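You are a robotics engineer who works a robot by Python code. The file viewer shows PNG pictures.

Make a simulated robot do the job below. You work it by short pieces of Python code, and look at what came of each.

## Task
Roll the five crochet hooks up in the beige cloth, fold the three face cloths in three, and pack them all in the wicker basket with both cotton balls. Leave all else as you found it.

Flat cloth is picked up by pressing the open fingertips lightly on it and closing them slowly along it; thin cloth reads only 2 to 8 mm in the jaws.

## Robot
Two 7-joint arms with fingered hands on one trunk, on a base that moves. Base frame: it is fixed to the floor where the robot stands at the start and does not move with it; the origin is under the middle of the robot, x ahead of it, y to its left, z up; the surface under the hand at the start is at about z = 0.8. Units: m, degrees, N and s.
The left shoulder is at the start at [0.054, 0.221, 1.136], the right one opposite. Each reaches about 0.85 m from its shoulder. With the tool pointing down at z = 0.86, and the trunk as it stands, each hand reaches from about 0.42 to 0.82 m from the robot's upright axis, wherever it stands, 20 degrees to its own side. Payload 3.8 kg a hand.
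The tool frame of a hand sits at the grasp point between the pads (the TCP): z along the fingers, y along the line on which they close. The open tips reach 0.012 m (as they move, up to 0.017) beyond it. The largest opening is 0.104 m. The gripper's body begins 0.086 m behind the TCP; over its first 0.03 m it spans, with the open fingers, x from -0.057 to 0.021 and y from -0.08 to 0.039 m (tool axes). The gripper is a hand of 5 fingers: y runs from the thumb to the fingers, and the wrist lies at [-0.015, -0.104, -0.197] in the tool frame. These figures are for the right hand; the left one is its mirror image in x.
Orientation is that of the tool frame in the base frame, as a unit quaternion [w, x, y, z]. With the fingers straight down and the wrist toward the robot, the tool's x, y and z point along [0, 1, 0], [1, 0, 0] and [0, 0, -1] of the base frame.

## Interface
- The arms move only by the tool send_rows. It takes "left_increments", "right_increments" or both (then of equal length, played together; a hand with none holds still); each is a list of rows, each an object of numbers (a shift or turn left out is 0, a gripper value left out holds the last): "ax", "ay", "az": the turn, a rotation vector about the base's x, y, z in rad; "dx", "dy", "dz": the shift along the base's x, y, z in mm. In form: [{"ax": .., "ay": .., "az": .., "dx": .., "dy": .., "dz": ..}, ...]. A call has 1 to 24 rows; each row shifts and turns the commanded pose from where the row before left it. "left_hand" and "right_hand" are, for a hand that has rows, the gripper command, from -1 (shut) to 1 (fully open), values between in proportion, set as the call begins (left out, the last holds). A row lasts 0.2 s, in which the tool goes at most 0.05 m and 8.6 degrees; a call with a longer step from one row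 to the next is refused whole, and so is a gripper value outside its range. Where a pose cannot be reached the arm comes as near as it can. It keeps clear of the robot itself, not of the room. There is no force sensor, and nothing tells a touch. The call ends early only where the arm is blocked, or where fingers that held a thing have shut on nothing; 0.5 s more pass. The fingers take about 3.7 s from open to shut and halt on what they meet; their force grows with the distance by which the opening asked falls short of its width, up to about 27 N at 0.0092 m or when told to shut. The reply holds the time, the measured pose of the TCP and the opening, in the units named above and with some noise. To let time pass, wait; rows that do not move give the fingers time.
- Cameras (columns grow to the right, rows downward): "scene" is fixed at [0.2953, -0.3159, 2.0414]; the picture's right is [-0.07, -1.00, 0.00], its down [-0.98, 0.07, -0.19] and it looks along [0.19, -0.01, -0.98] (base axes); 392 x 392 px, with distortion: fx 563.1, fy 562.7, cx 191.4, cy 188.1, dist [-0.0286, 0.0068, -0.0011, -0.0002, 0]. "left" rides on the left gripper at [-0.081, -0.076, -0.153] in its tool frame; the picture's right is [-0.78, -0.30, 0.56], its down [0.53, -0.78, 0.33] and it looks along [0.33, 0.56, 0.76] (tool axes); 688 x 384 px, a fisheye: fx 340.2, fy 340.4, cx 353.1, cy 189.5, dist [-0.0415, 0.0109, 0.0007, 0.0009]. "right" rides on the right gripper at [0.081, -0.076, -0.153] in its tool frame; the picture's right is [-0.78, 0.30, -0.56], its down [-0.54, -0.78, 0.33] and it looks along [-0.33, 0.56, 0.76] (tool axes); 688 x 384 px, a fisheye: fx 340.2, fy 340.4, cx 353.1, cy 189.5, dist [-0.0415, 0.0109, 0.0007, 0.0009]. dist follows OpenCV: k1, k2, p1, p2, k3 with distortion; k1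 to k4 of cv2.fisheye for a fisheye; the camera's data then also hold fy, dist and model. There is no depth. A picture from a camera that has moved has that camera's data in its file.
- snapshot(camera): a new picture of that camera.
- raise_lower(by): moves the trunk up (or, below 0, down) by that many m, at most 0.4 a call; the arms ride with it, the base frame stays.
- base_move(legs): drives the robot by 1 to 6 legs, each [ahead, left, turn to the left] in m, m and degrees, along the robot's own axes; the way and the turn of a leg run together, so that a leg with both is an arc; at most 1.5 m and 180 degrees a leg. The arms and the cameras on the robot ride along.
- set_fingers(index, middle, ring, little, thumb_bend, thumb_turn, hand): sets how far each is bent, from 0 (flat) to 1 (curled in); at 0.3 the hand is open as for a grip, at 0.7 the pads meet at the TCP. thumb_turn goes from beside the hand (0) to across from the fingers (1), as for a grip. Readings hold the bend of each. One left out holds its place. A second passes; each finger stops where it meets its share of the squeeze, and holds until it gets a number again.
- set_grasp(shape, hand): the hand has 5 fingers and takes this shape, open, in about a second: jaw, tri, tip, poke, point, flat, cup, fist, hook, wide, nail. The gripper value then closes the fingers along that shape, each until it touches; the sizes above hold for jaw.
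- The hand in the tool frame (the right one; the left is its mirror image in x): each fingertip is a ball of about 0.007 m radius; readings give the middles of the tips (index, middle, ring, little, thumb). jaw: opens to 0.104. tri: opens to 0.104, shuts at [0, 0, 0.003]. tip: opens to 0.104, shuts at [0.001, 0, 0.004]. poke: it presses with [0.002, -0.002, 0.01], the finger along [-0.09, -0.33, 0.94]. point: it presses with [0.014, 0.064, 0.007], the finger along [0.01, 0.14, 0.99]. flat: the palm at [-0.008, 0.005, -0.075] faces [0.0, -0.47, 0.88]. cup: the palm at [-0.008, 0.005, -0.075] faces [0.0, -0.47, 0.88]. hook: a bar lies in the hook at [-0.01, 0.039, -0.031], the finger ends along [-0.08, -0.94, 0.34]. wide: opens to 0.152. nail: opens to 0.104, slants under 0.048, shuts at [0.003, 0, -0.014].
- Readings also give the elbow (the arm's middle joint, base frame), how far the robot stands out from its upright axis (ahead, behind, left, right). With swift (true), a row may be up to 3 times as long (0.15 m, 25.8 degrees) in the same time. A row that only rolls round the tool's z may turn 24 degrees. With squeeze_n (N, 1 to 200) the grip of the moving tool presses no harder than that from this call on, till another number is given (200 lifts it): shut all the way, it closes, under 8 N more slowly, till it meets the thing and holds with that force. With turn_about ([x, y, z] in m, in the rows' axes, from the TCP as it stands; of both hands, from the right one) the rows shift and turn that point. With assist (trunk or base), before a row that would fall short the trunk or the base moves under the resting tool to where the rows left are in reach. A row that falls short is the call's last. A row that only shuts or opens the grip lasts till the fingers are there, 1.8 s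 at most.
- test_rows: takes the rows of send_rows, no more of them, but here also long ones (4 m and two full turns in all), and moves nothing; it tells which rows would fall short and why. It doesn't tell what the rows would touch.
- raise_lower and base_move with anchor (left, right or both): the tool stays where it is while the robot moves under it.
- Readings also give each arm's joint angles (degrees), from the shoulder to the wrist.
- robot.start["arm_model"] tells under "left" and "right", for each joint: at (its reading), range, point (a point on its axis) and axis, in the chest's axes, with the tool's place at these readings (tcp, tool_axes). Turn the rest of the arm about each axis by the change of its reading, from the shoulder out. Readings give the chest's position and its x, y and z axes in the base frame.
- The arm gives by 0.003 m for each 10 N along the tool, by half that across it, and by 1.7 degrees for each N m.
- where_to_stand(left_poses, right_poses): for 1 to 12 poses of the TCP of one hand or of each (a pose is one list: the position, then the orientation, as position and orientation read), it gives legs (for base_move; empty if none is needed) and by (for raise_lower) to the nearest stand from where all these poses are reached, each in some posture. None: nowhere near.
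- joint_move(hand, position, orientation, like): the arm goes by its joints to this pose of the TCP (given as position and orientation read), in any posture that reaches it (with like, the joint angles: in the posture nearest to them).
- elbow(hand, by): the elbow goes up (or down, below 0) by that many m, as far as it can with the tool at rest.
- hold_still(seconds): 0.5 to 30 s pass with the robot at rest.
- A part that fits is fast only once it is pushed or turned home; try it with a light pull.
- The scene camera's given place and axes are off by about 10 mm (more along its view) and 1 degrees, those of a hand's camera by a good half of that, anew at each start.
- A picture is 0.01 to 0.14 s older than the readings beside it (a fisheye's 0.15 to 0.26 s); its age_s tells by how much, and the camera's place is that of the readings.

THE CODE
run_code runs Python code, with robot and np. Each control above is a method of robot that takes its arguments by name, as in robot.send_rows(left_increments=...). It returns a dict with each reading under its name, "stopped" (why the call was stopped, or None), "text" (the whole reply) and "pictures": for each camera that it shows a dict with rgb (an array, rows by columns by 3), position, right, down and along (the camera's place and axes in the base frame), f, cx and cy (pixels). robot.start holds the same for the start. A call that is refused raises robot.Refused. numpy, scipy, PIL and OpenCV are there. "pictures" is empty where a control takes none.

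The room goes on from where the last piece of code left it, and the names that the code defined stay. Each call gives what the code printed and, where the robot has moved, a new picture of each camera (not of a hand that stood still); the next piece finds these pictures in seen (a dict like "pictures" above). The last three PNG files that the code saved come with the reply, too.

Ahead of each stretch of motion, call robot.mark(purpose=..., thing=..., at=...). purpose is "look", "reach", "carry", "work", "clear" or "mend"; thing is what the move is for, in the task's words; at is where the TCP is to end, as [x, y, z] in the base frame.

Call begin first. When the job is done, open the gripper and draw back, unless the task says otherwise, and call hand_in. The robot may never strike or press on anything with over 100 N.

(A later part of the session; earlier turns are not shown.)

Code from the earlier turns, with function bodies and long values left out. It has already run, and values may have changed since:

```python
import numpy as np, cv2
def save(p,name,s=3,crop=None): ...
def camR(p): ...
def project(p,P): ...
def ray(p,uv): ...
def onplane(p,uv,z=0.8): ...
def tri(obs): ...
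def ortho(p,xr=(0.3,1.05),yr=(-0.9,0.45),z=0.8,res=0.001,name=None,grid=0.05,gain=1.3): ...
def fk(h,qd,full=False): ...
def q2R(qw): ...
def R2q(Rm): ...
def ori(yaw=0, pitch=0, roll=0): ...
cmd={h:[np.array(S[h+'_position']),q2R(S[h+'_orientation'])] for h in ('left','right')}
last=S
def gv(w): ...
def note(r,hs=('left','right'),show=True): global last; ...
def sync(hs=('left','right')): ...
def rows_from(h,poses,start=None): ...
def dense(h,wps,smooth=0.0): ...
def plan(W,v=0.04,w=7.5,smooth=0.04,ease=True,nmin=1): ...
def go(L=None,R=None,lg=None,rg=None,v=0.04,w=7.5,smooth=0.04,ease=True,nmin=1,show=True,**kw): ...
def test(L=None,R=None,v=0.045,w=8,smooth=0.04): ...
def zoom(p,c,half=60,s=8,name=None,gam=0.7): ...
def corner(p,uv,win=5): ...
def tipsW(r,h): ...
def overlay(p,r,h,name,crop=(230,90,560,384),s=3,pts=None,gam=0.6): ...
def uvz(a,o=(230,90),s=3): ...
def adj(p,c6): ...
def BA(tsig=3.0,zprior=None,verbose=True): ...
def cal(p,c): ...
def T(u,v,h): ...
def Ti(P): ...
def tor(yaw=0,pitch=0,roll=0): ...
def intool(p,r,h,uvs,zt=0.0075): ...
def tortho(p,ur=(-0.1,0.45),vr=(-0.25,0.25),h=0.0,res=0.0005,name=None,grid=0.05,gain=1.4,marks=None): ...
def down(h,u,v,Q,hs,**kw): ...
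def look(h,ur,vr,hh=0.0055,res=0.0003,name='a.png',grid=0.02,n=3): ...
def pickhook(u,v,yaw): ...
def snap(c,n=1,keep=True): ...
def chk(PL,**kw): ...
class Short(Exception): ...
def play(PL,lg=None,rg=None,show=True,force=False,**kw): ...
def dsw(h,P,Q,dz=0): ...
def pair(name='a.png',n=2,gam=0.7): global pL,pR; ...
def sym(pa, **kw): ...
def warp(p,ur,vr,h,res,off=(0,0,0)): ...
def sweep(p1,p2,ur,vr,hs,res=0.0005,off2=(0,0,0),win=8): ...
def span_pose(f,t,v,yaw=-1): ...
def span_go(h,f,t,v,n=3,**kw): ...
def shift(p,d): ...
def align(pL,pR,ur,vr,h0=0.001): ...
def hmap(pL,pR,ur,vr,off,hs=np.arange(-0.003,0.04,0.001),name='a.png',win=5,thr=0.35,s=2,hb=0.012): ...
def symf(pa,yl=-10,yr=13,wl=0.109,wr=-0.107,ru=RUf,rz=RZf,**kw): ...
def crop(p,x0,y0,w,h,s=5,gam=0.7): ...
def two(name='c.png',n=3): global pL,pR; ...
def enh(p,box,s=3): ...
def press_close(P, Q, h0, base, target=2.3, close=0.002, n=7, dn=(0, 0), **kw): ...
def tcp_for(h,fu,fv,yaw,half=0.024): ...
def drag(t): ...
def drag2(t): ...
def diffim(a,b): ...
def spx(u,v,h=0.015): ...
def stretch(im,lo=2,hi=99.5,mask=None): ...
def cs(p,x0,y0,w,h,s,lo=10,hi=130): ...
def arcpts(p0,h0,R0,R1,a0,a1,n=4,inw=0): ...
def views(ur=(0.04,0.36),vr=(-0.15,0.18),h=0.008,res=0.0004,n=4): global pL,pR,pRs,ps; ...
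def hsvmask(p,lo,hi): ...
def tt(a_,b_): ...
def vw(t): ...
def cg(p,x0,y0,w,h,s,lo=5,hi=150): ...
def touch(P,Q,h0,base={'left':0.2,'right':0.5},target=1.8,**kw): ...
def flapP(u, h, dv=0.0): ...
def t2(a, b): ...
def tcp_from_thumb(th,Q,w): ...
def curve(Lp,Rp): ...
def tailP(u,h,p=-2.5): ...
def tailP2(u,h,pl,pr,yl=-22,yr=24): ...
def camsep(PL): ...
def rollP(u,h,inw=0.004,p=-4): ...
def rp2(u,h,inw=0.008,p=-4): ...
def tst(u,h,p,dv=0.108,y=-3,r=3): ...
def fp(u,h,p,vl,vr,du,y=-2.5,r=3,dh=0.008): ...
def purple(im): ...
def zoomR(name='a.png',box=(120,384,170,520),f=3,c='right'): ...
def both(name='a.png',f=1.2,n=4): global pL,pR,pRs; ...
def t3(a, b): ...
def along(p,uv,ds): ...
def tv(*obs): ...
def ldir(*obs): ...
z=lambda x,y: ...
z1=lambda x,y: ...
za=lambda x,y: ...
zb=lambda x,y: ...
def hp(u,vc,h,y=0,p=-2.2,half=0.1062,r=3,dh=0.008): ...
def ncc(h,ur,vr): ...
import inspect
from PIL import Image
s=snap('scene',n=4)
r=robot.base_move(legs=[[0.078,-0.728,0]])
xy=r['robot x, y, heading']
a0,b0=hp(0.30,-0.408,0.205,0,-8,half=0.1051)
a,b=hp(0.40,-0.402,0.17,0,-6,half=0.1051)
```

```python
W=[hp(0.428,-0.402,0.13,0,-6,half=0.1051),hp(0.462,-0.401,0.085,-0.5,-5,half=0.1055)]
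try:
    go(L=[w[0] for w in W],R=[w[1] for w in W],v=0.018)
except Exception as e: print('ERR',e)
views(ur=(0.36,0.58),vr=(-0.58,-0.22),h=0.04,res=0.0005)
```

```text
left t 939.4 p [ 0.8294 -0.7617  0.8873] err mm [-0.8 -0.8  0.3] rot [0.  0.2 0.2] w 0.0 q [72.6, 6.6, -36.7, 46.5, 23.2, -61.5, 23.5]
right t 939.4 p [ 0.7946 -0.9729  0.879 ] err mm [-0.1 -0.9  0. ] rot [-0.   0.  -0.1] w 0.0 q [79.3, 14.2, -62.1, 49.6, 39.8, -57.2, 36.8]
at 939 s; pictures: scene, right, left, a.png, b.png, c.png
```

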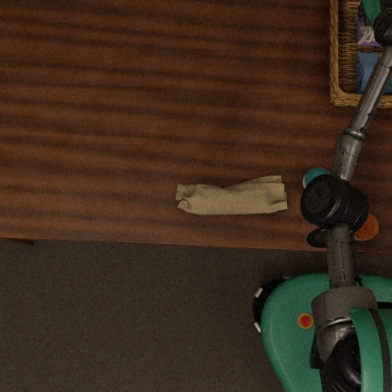

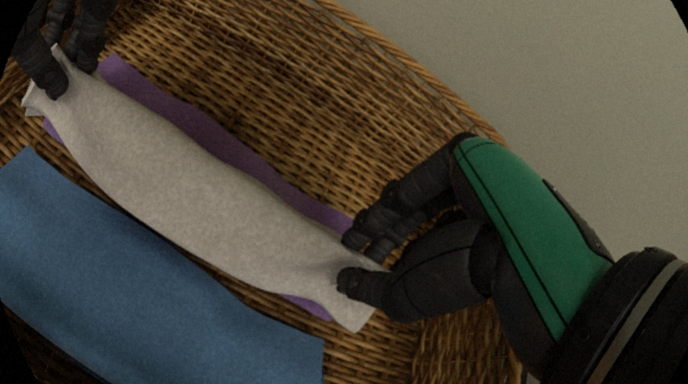

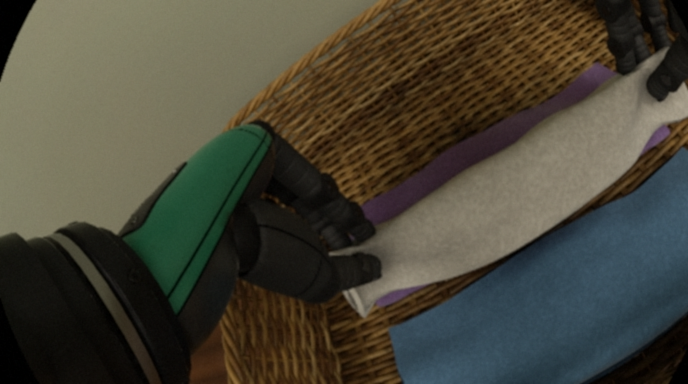

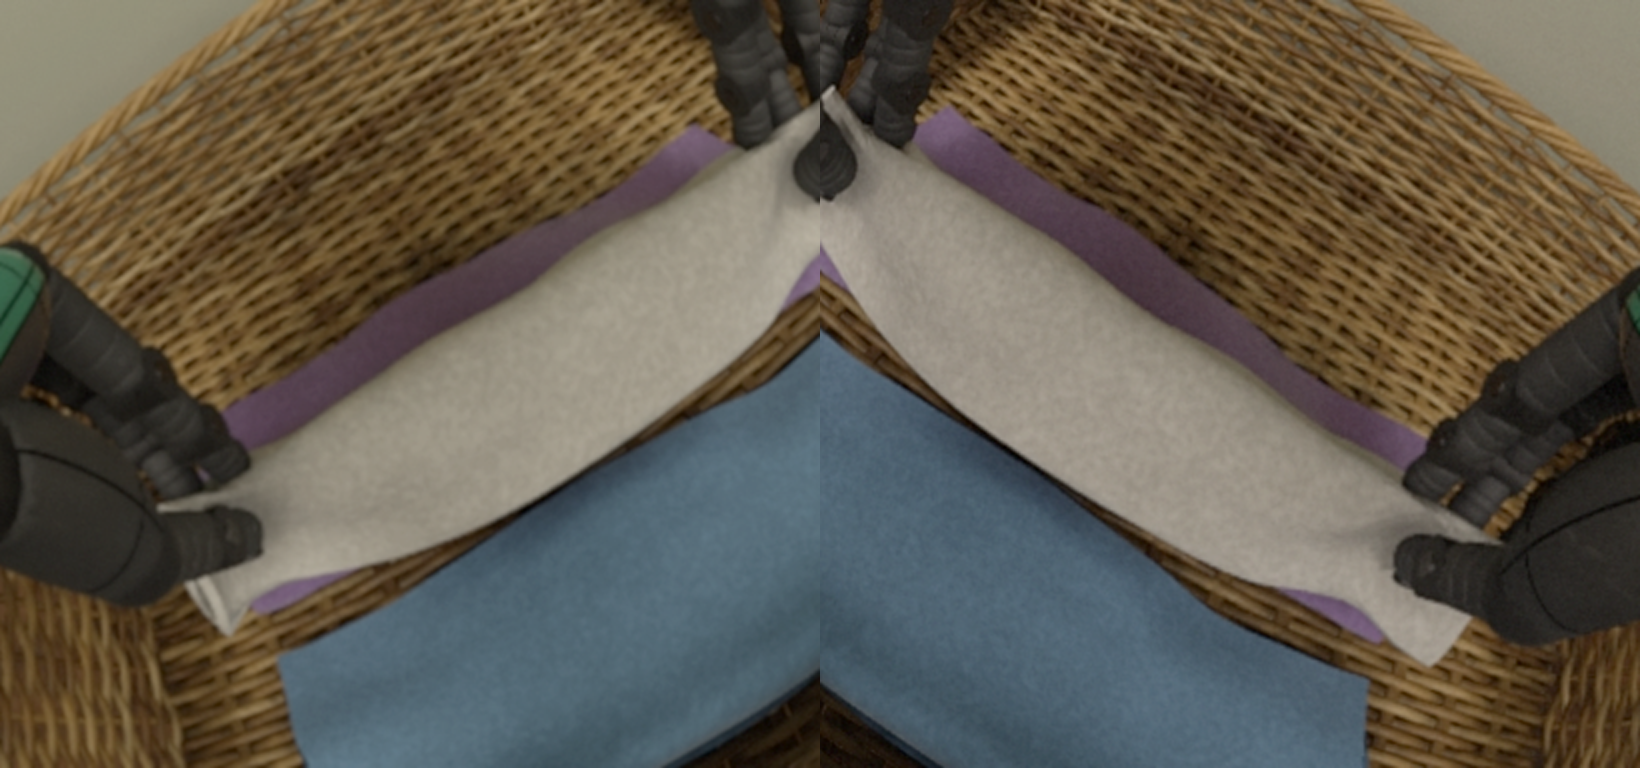

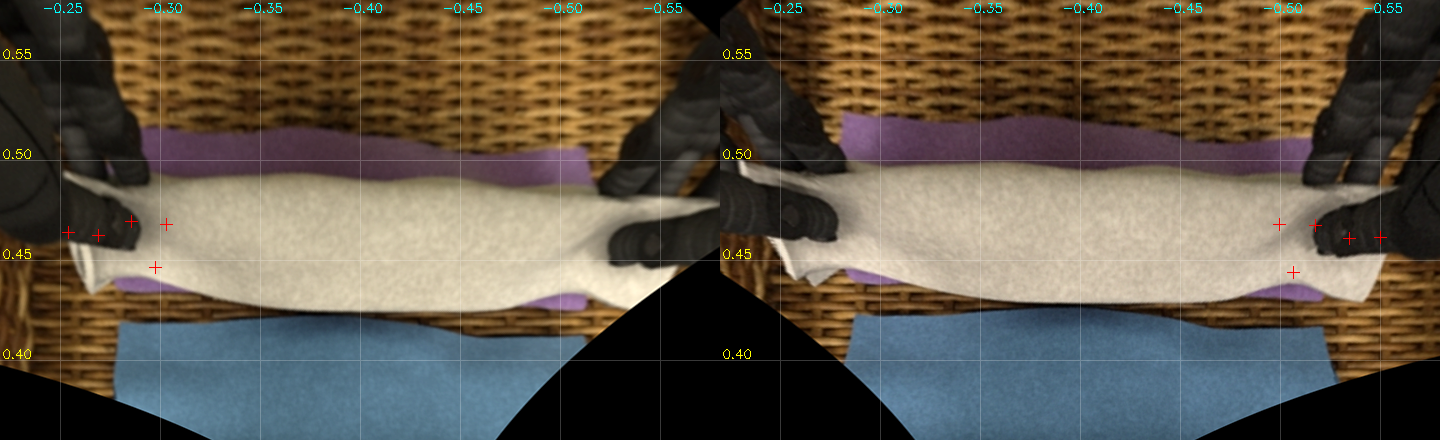

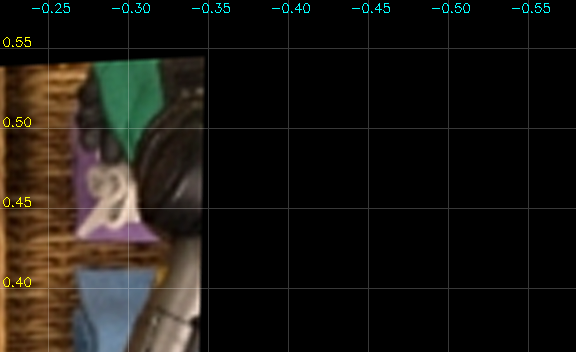

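```python
W=[hp(0.478,-0.401,0.066,-1,-4.5,half=0.1058),hp(0.482,-0.401,0.052,-1,-4,half=0.1058)]
try:
    go(L=[w[0] for w in W],R=[w[1] for w in W],v=0.012)
except Exception as e: print('ERR',e)
views(ur=(0.36,0.58),vr=(-0.58,-0.22),h=0.03,res=0.0005)
```

```text
left t 940.7 p [ 0.8505 -0.7641  0.8545] err mm [-0.4 -0.7  0.5] rot [-0.1 -0.1  0.1] w 0.0 q [80.4, -1.2, -35.6, 21.3, 25.7, -48.8, 16.1]
right t 940.7 p [ 0.8136 -0.9755  0.8465] err mm [ 0.  -0.6  0.5] rot [-0.  -0.2  0.1] w 0.0 q [80.8, 5.6, -61.1, 31.0, 41.7, -49.1, 29.7]
at 941 s; pictures: scene, right, left, a.png, b.png, c.png
```

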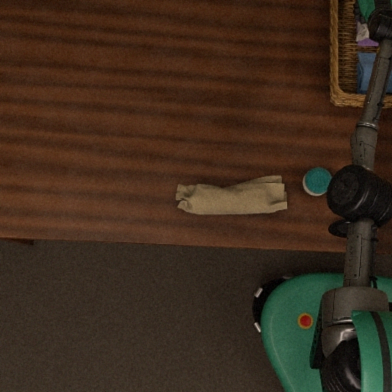

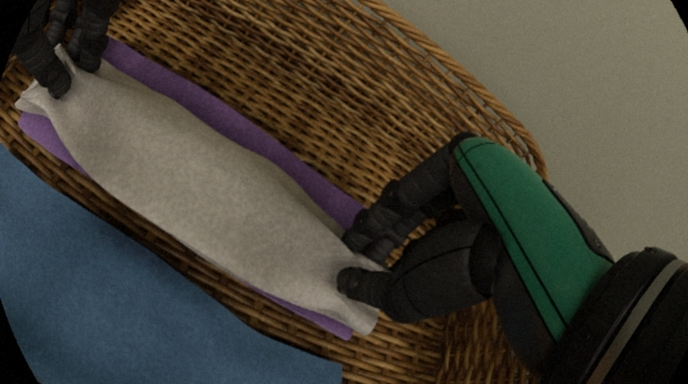

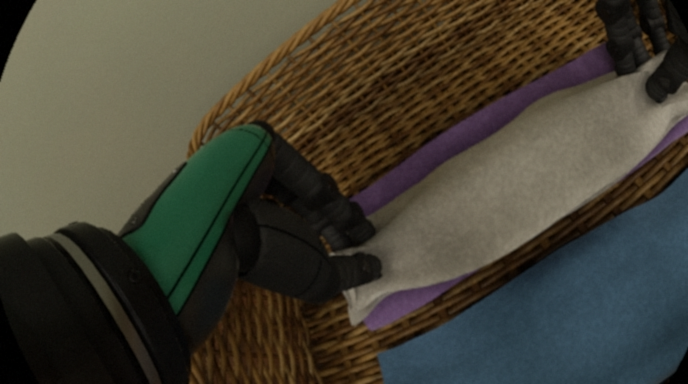

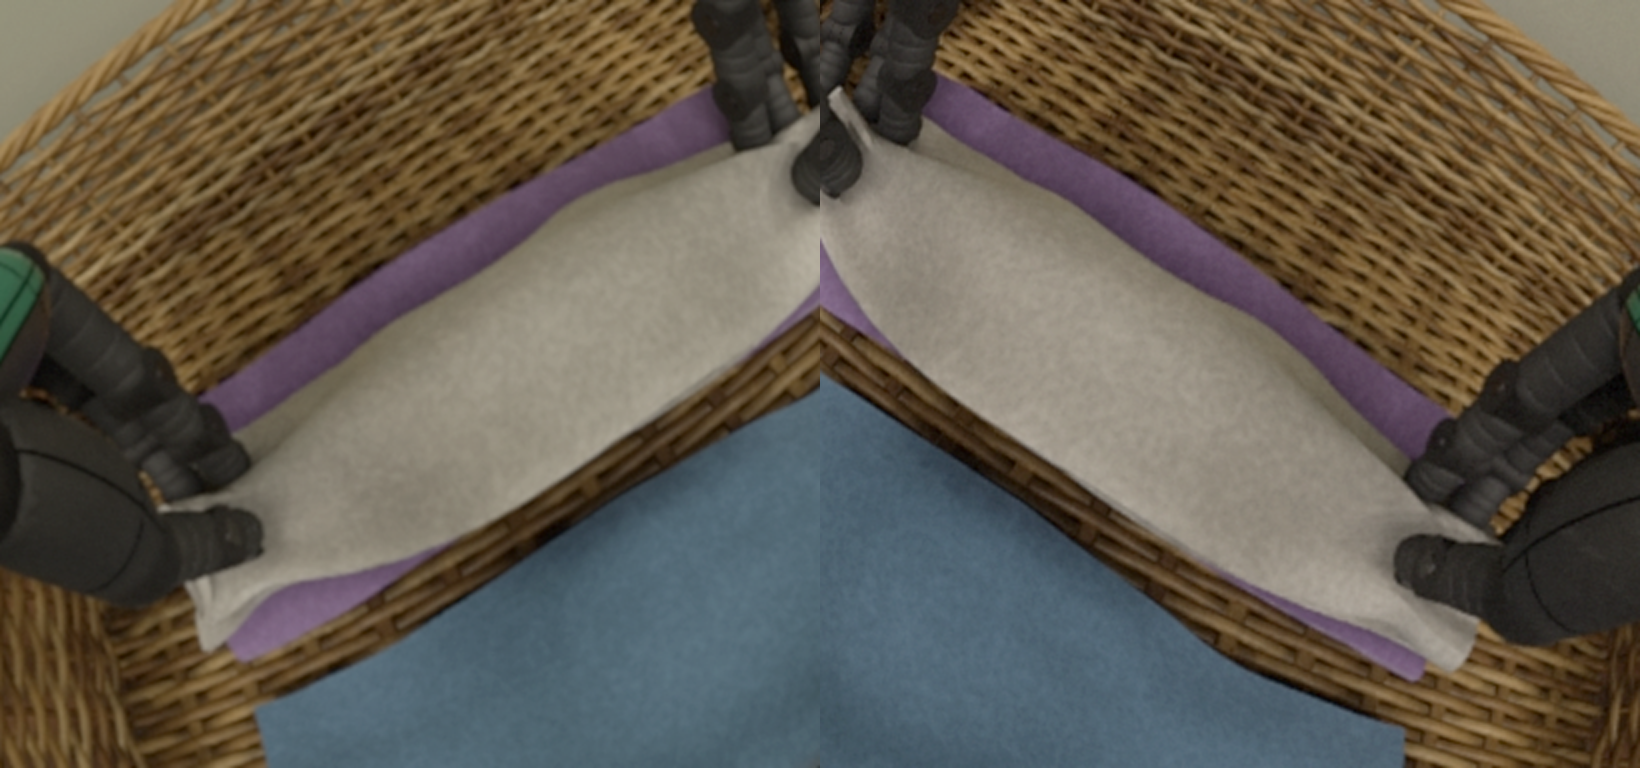

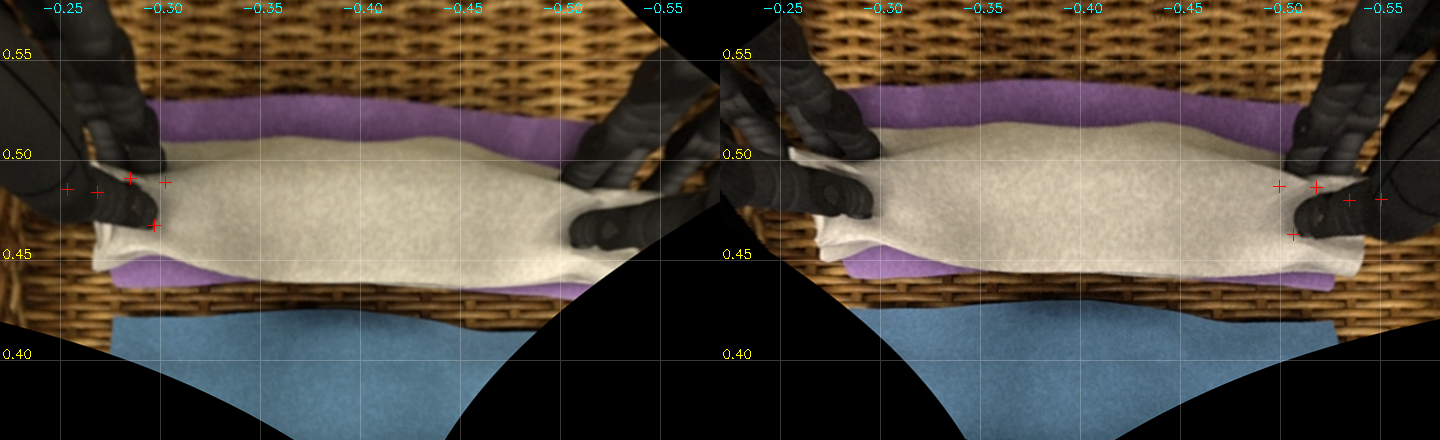

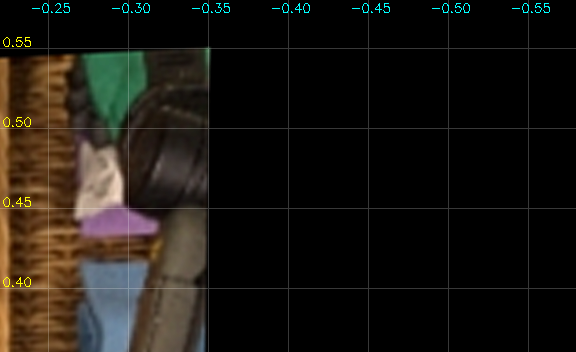

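```python
a,b=hp(0.481,-0.401,0.045,-1,-4,half=0.1058)
P={'left':tuple(Ti(a[0])[:2]),'right':tuple(Ti(b[0])[:2])}; Q={'left':a[1],'right':b[1]}
try:
    H=touch(P,Q,{'left':0.045,'right':0.036},base={'left':0.2,'right':0.2},target=1.8); print(H)
except Exception as e: print('ERR',e)
print(last['left_joint angles'],last['right_joint angles'])
views(ur=(0.36,0.58),vr=(-0.58,-0.22),h=0.03,res=0.0005)
```

```text
press {'left': 1.7, 'right': 1.8} {'left': 0.045, 'right': 0.036}
{'left': np.float64(0.0448999999999999), 'right': np.float64(0.035999999999999886)}
[79.8, -1.3, -35.6, 21.2, 25.4, -48.1, 16.3] [80.2, 5.3, -61.2, 30.5, 41.4, -48.3, 29.8]
at 941 s; pictures: scene, right, left, a.png, b.png, c.png
```

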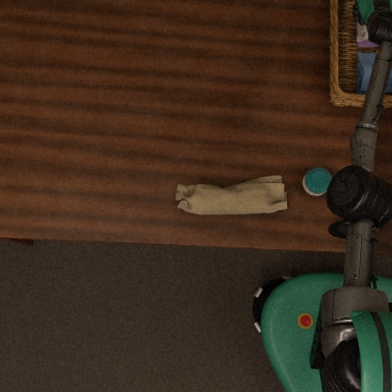

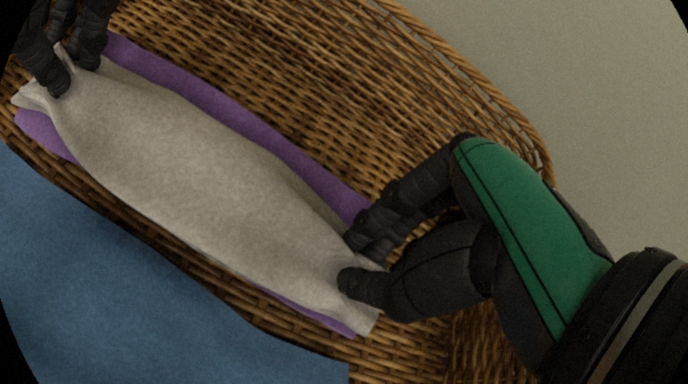

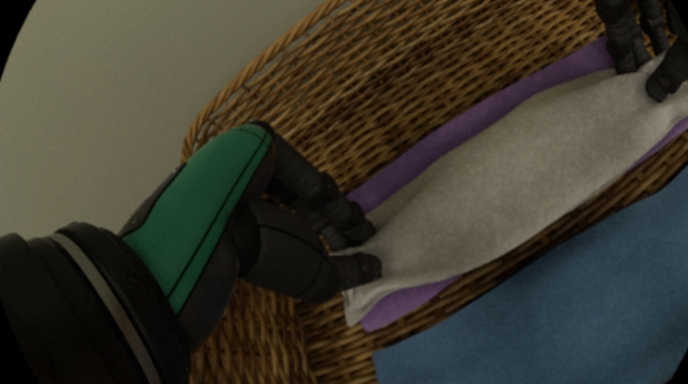

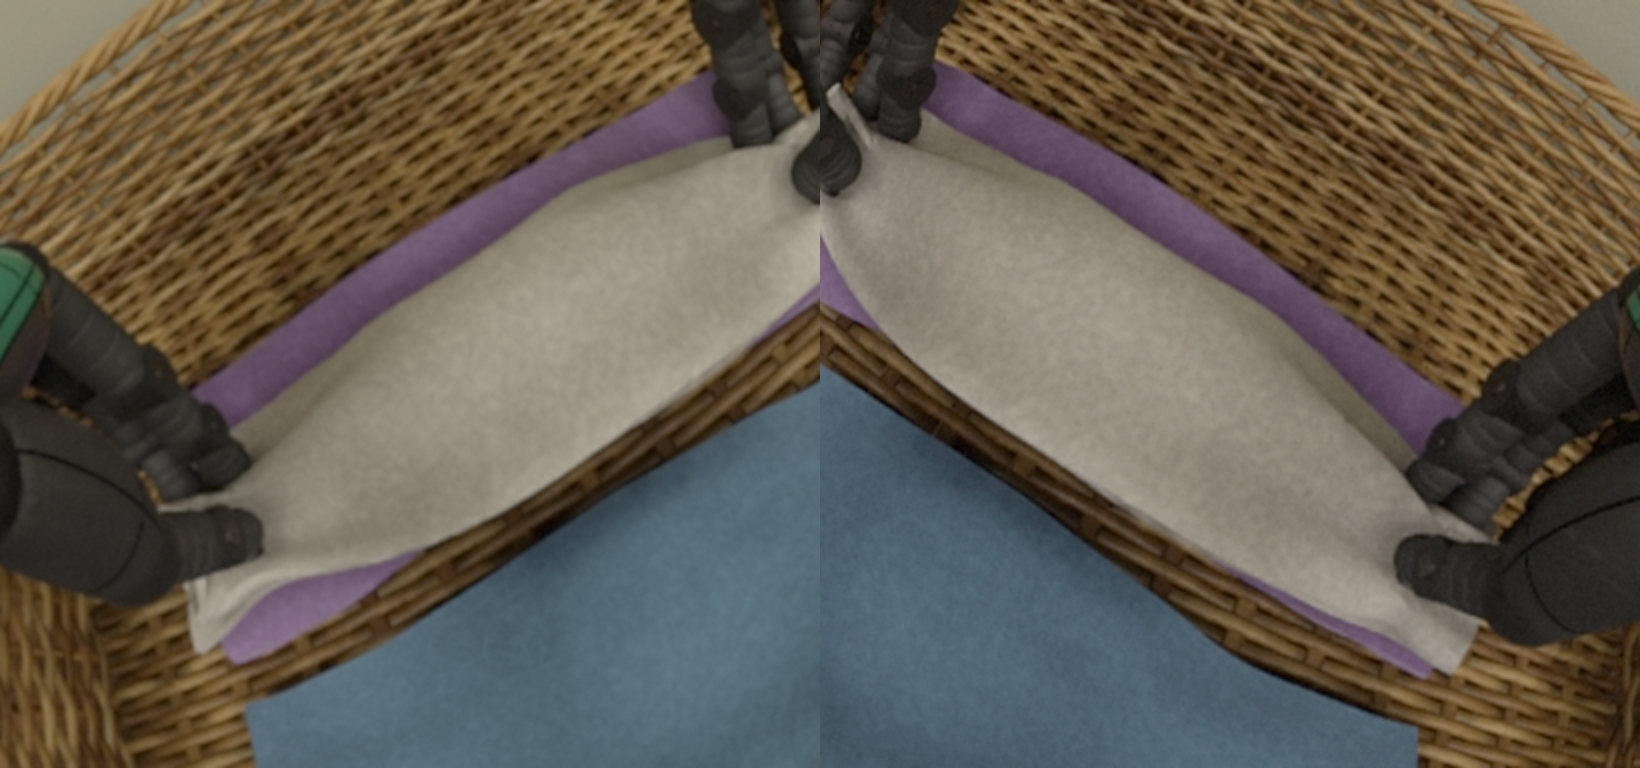

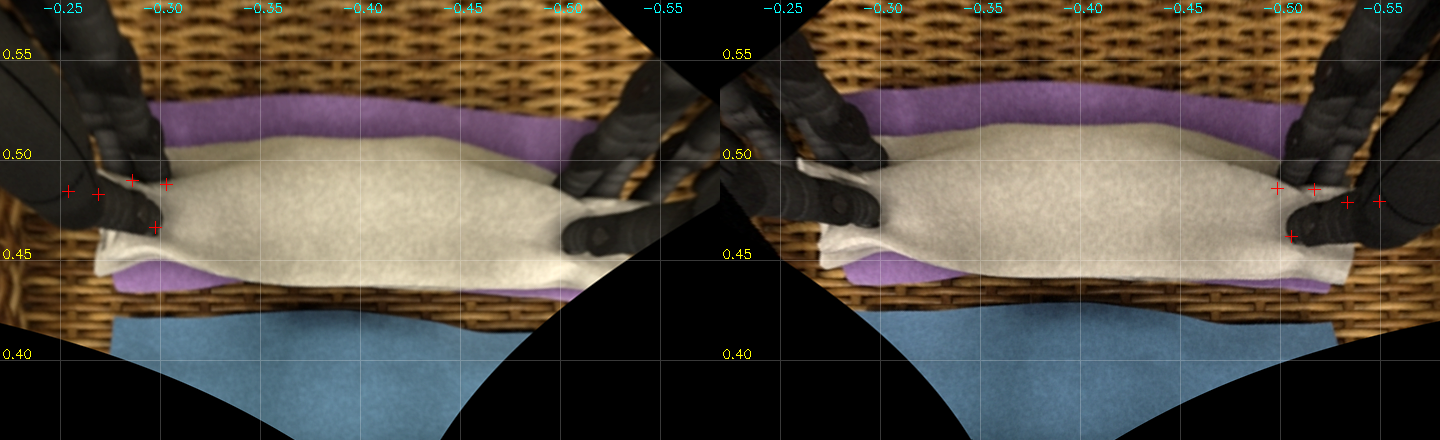

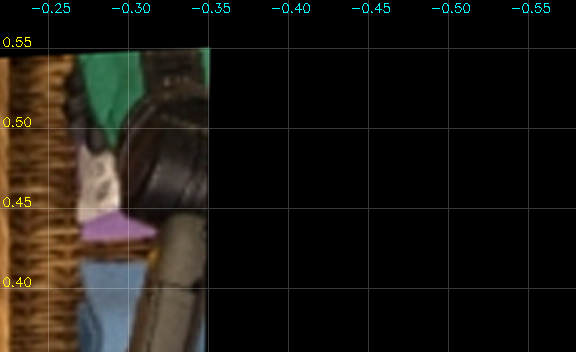

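```python
robot.mark(purpose='clear',thing='folded white face cloth',at=[float(x) for x in hp(0.30,-0.402,0.165)[0][0]])
try:
    go(L=[(T(*P['left'],H['left']-0.003),Q['left'])],R=[(T(*P['right'],H['right']-0.003),Q['right'])],lg=gv(0.052),rg=gv(0.052),nmin=9)
except Exception as e: print('ERR',e)
print(last['left_fingertips'],last['right_fingertips'])
views(ur=(0.36,0.58),vr=(-0.58,-0.22),h=0.03,res=0.0005)
```

```text
left t 944.5 p [ 0.8492 -0.7642  0.8439] err mm [-0.7 -1.   0. ] rot [-0.1  0.2  0.1] w 0.044 q [81.0, -2.3, -35.3, 17.8, 25.9, -46.7, 15.2]
right t 944.5 p [ 0.8122 -0.9751  0.8349] err mm [-0.4 -0.4 -0.1] rot [-0.  -0.2  0.2] w 0.0516 q [79.9, 5.2, -61.2, 30.2, 41.3, -47.9, 29.8]
[[-0.0067, 0.0282, 0.0034], [0.0114, 0.0281, 0.0031], [0.0268, 0.0229, -0.0001], [0.0415, 0.0248, -0.0119], [-0.0002, -0.0294, 0.0031]] [[0.0057, 0.0326, 0.0045], [-0.0107, 0.0326, 0.0047], [-0.0271, 0.0344, 0.0006], [-0.0434, 0.0347, -0.0125], [-0.0002, -0.0332, 0.0025]]
at 944 s; pictures: scene, right, left, a.png, b.png, c.png
```

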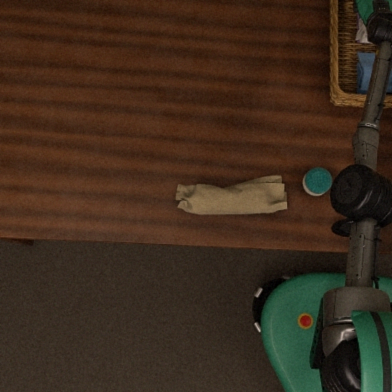

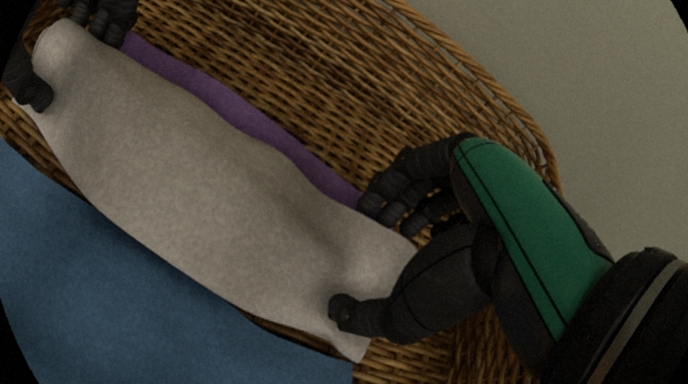

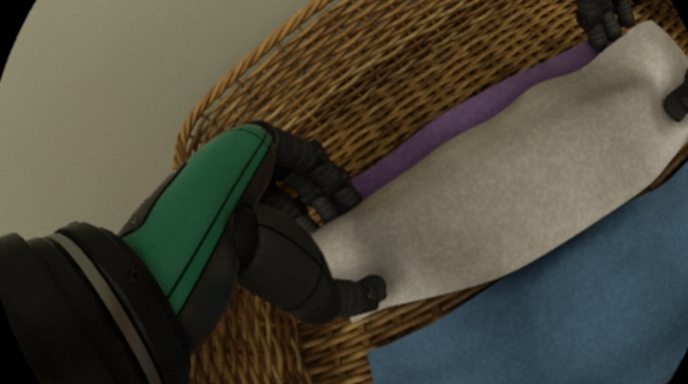

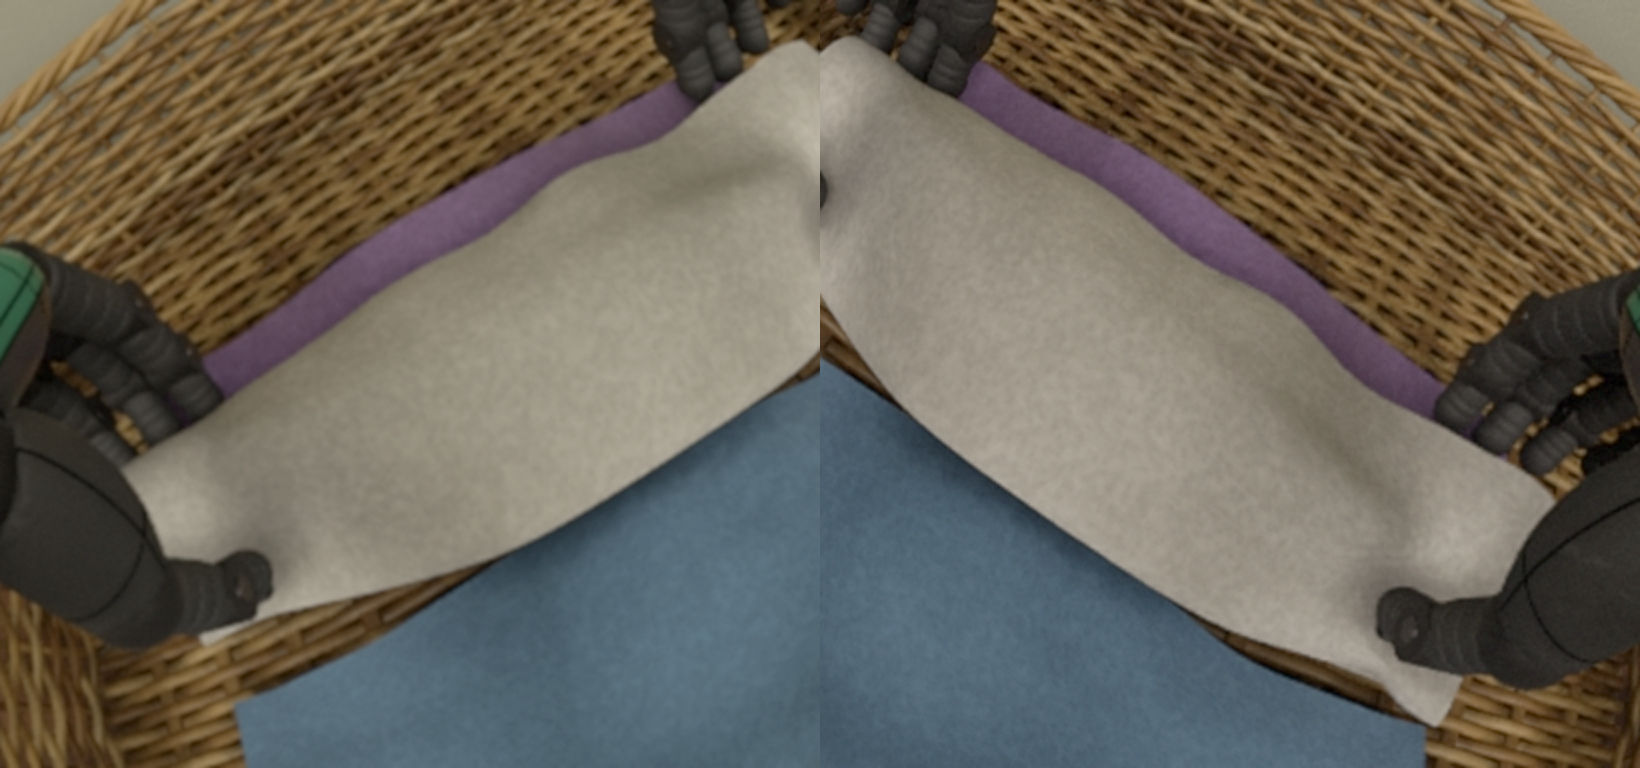

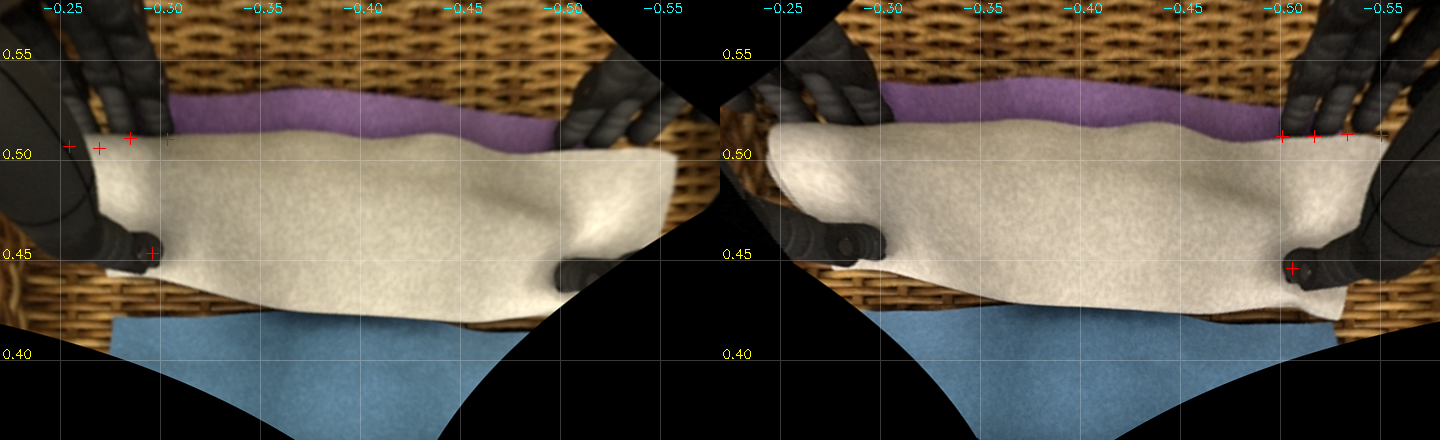

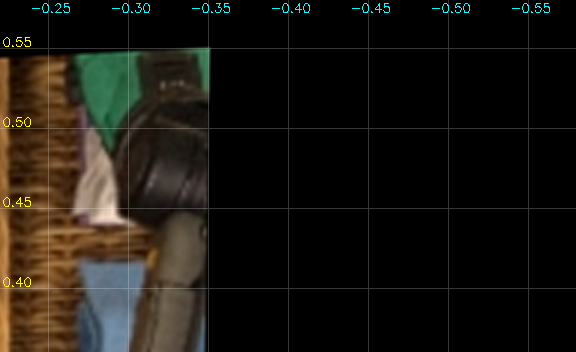

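```python
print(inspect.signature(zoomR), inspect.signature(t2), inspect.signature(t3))
pl=snap('left',n=4); pr=snap('right',n=4)
import cv2
def up(p,box,s=4):
    x0,y0,x1,y1=box
    im=np.clip(p['rgb'][y0:y1,x0:x1].astype(float)*1.7,0,255).astype(np.uint8)
    return cv2.resize(im,None,fx=s,fy=s,interpolation=cv2.INTER_CUBIC)
A=np.hstack([up(pl,(270,160,470,350)),up(pr,(270,180,470,370))]); Image.fromarray(A).save('a.png')
B=np.hstack([up(pr,(0,0,200,190)),up(pl,(488,0,688,190))]); Image.fromarray(B).save('b.png')
s=snap('scene',n=6); Image.fromarray(up(s,(320,0,392,110),9)).save('c.png')
```

```text
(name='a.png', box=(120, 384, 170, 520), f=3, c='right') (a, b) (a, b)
at 944 s; pictures: a.png, b.png, c.png
```

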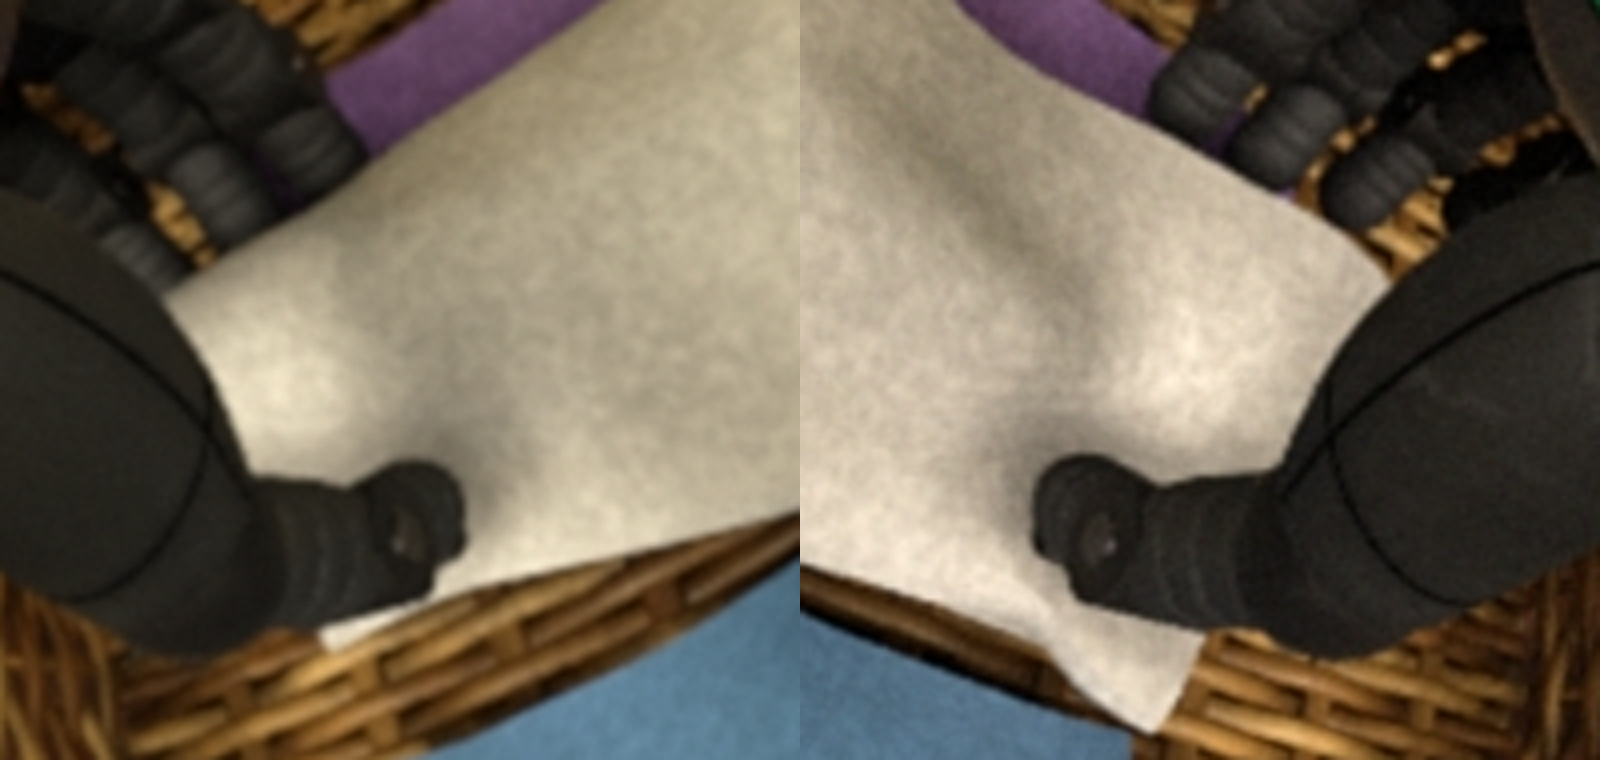

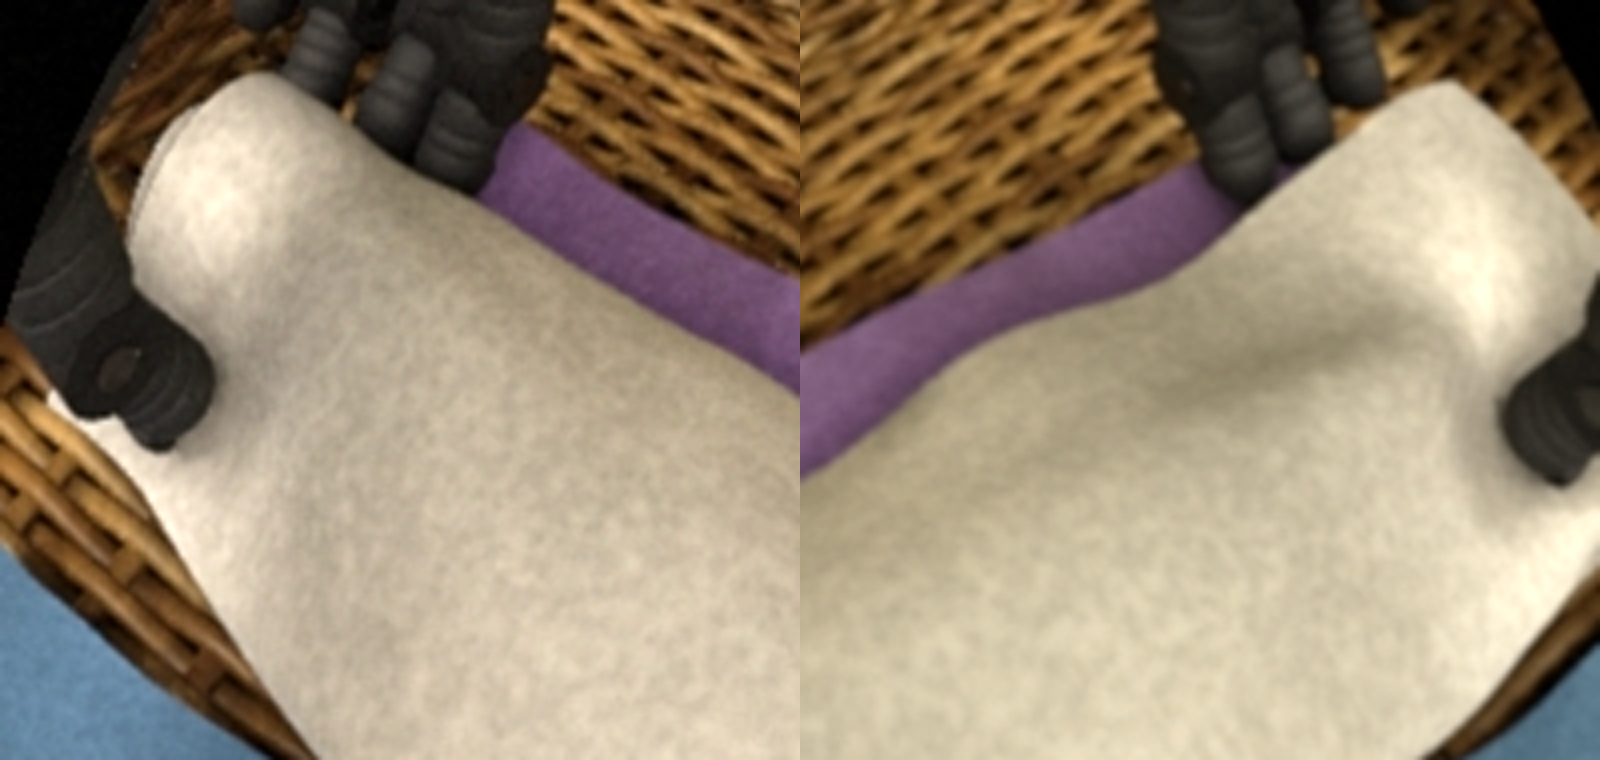

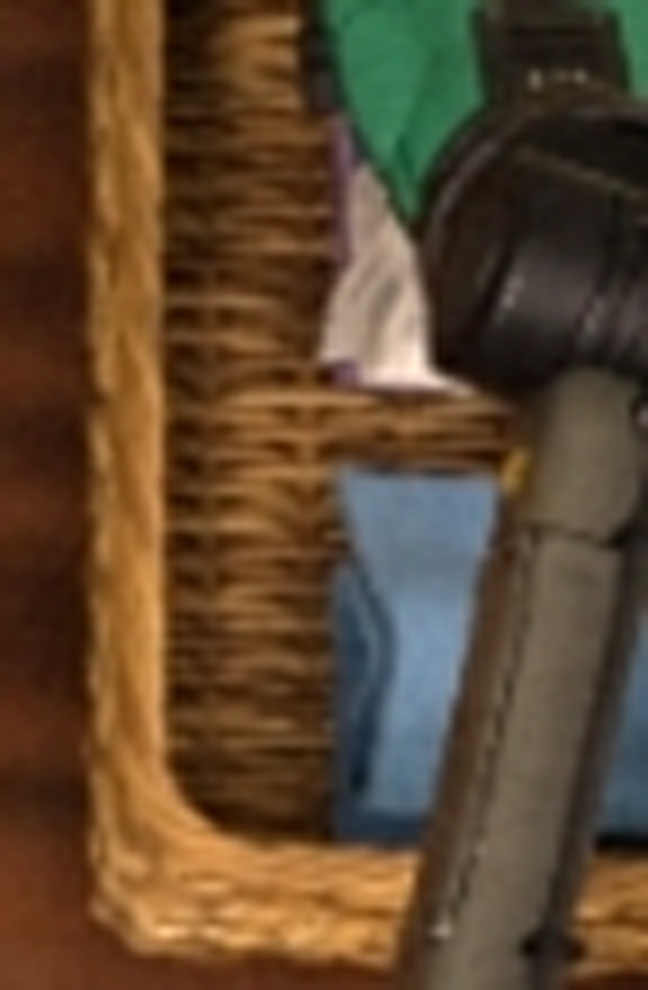

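```python
try:
    go(L=[(T(P['left'][0]-0.001,P['left'][1],H['left']-0.006),Q['left'])],R=[(T(*P['right'],H['right']-0.006),Q['right'])],lg=gv(0.066),rg=gv(0.066),nmin=5)
except Exception as e: print('ERR',e)
print(last['left_fingertips'],last['right_fingertips'])
views(ur=(0.36,0.58),vr=(-0.58,-0.22),h=0.03,res=0.0005)
```

```text
left t 946.7 p [ 0.8483 -0.7647  0.8406] err mm [-0.6 -1.6 -0.3] rot [-0.1  0.2  0.1] w 0.0656 q [80.5, -2.2, -35.4, 18.3, 25.7, -46.7, 15.5]
right t 946.7 p [ 0.8125 -0.9751  0.8317] err mm [-0.1 -0.4 -0.3] rot [-0.  -0.2  0.1] w 0.0645 q [79.8, 4.8, -61.1, 29.3, 41.3, -47.4, 29.5]
[[-0.0064, 0.0408, 0.0035], [0.0109, 0.0394, 0.0039], [0.0263, 0.0405, 0.001], [0.0422, 0.0397, -0.0114], [0.0004, -0.0404, 0.0027]] [[0.0062, 0.0398, 0.0039], [-0.0115, 0.0394, 0.0042], [-0.0283, 0.0414, 0.0005], [-0.043, 0.0427, -0.0134], [0.0001, -0.0405, 0.003]]
at 947 s; pictures: scene, right, left, a.png, b.png, c.png
```

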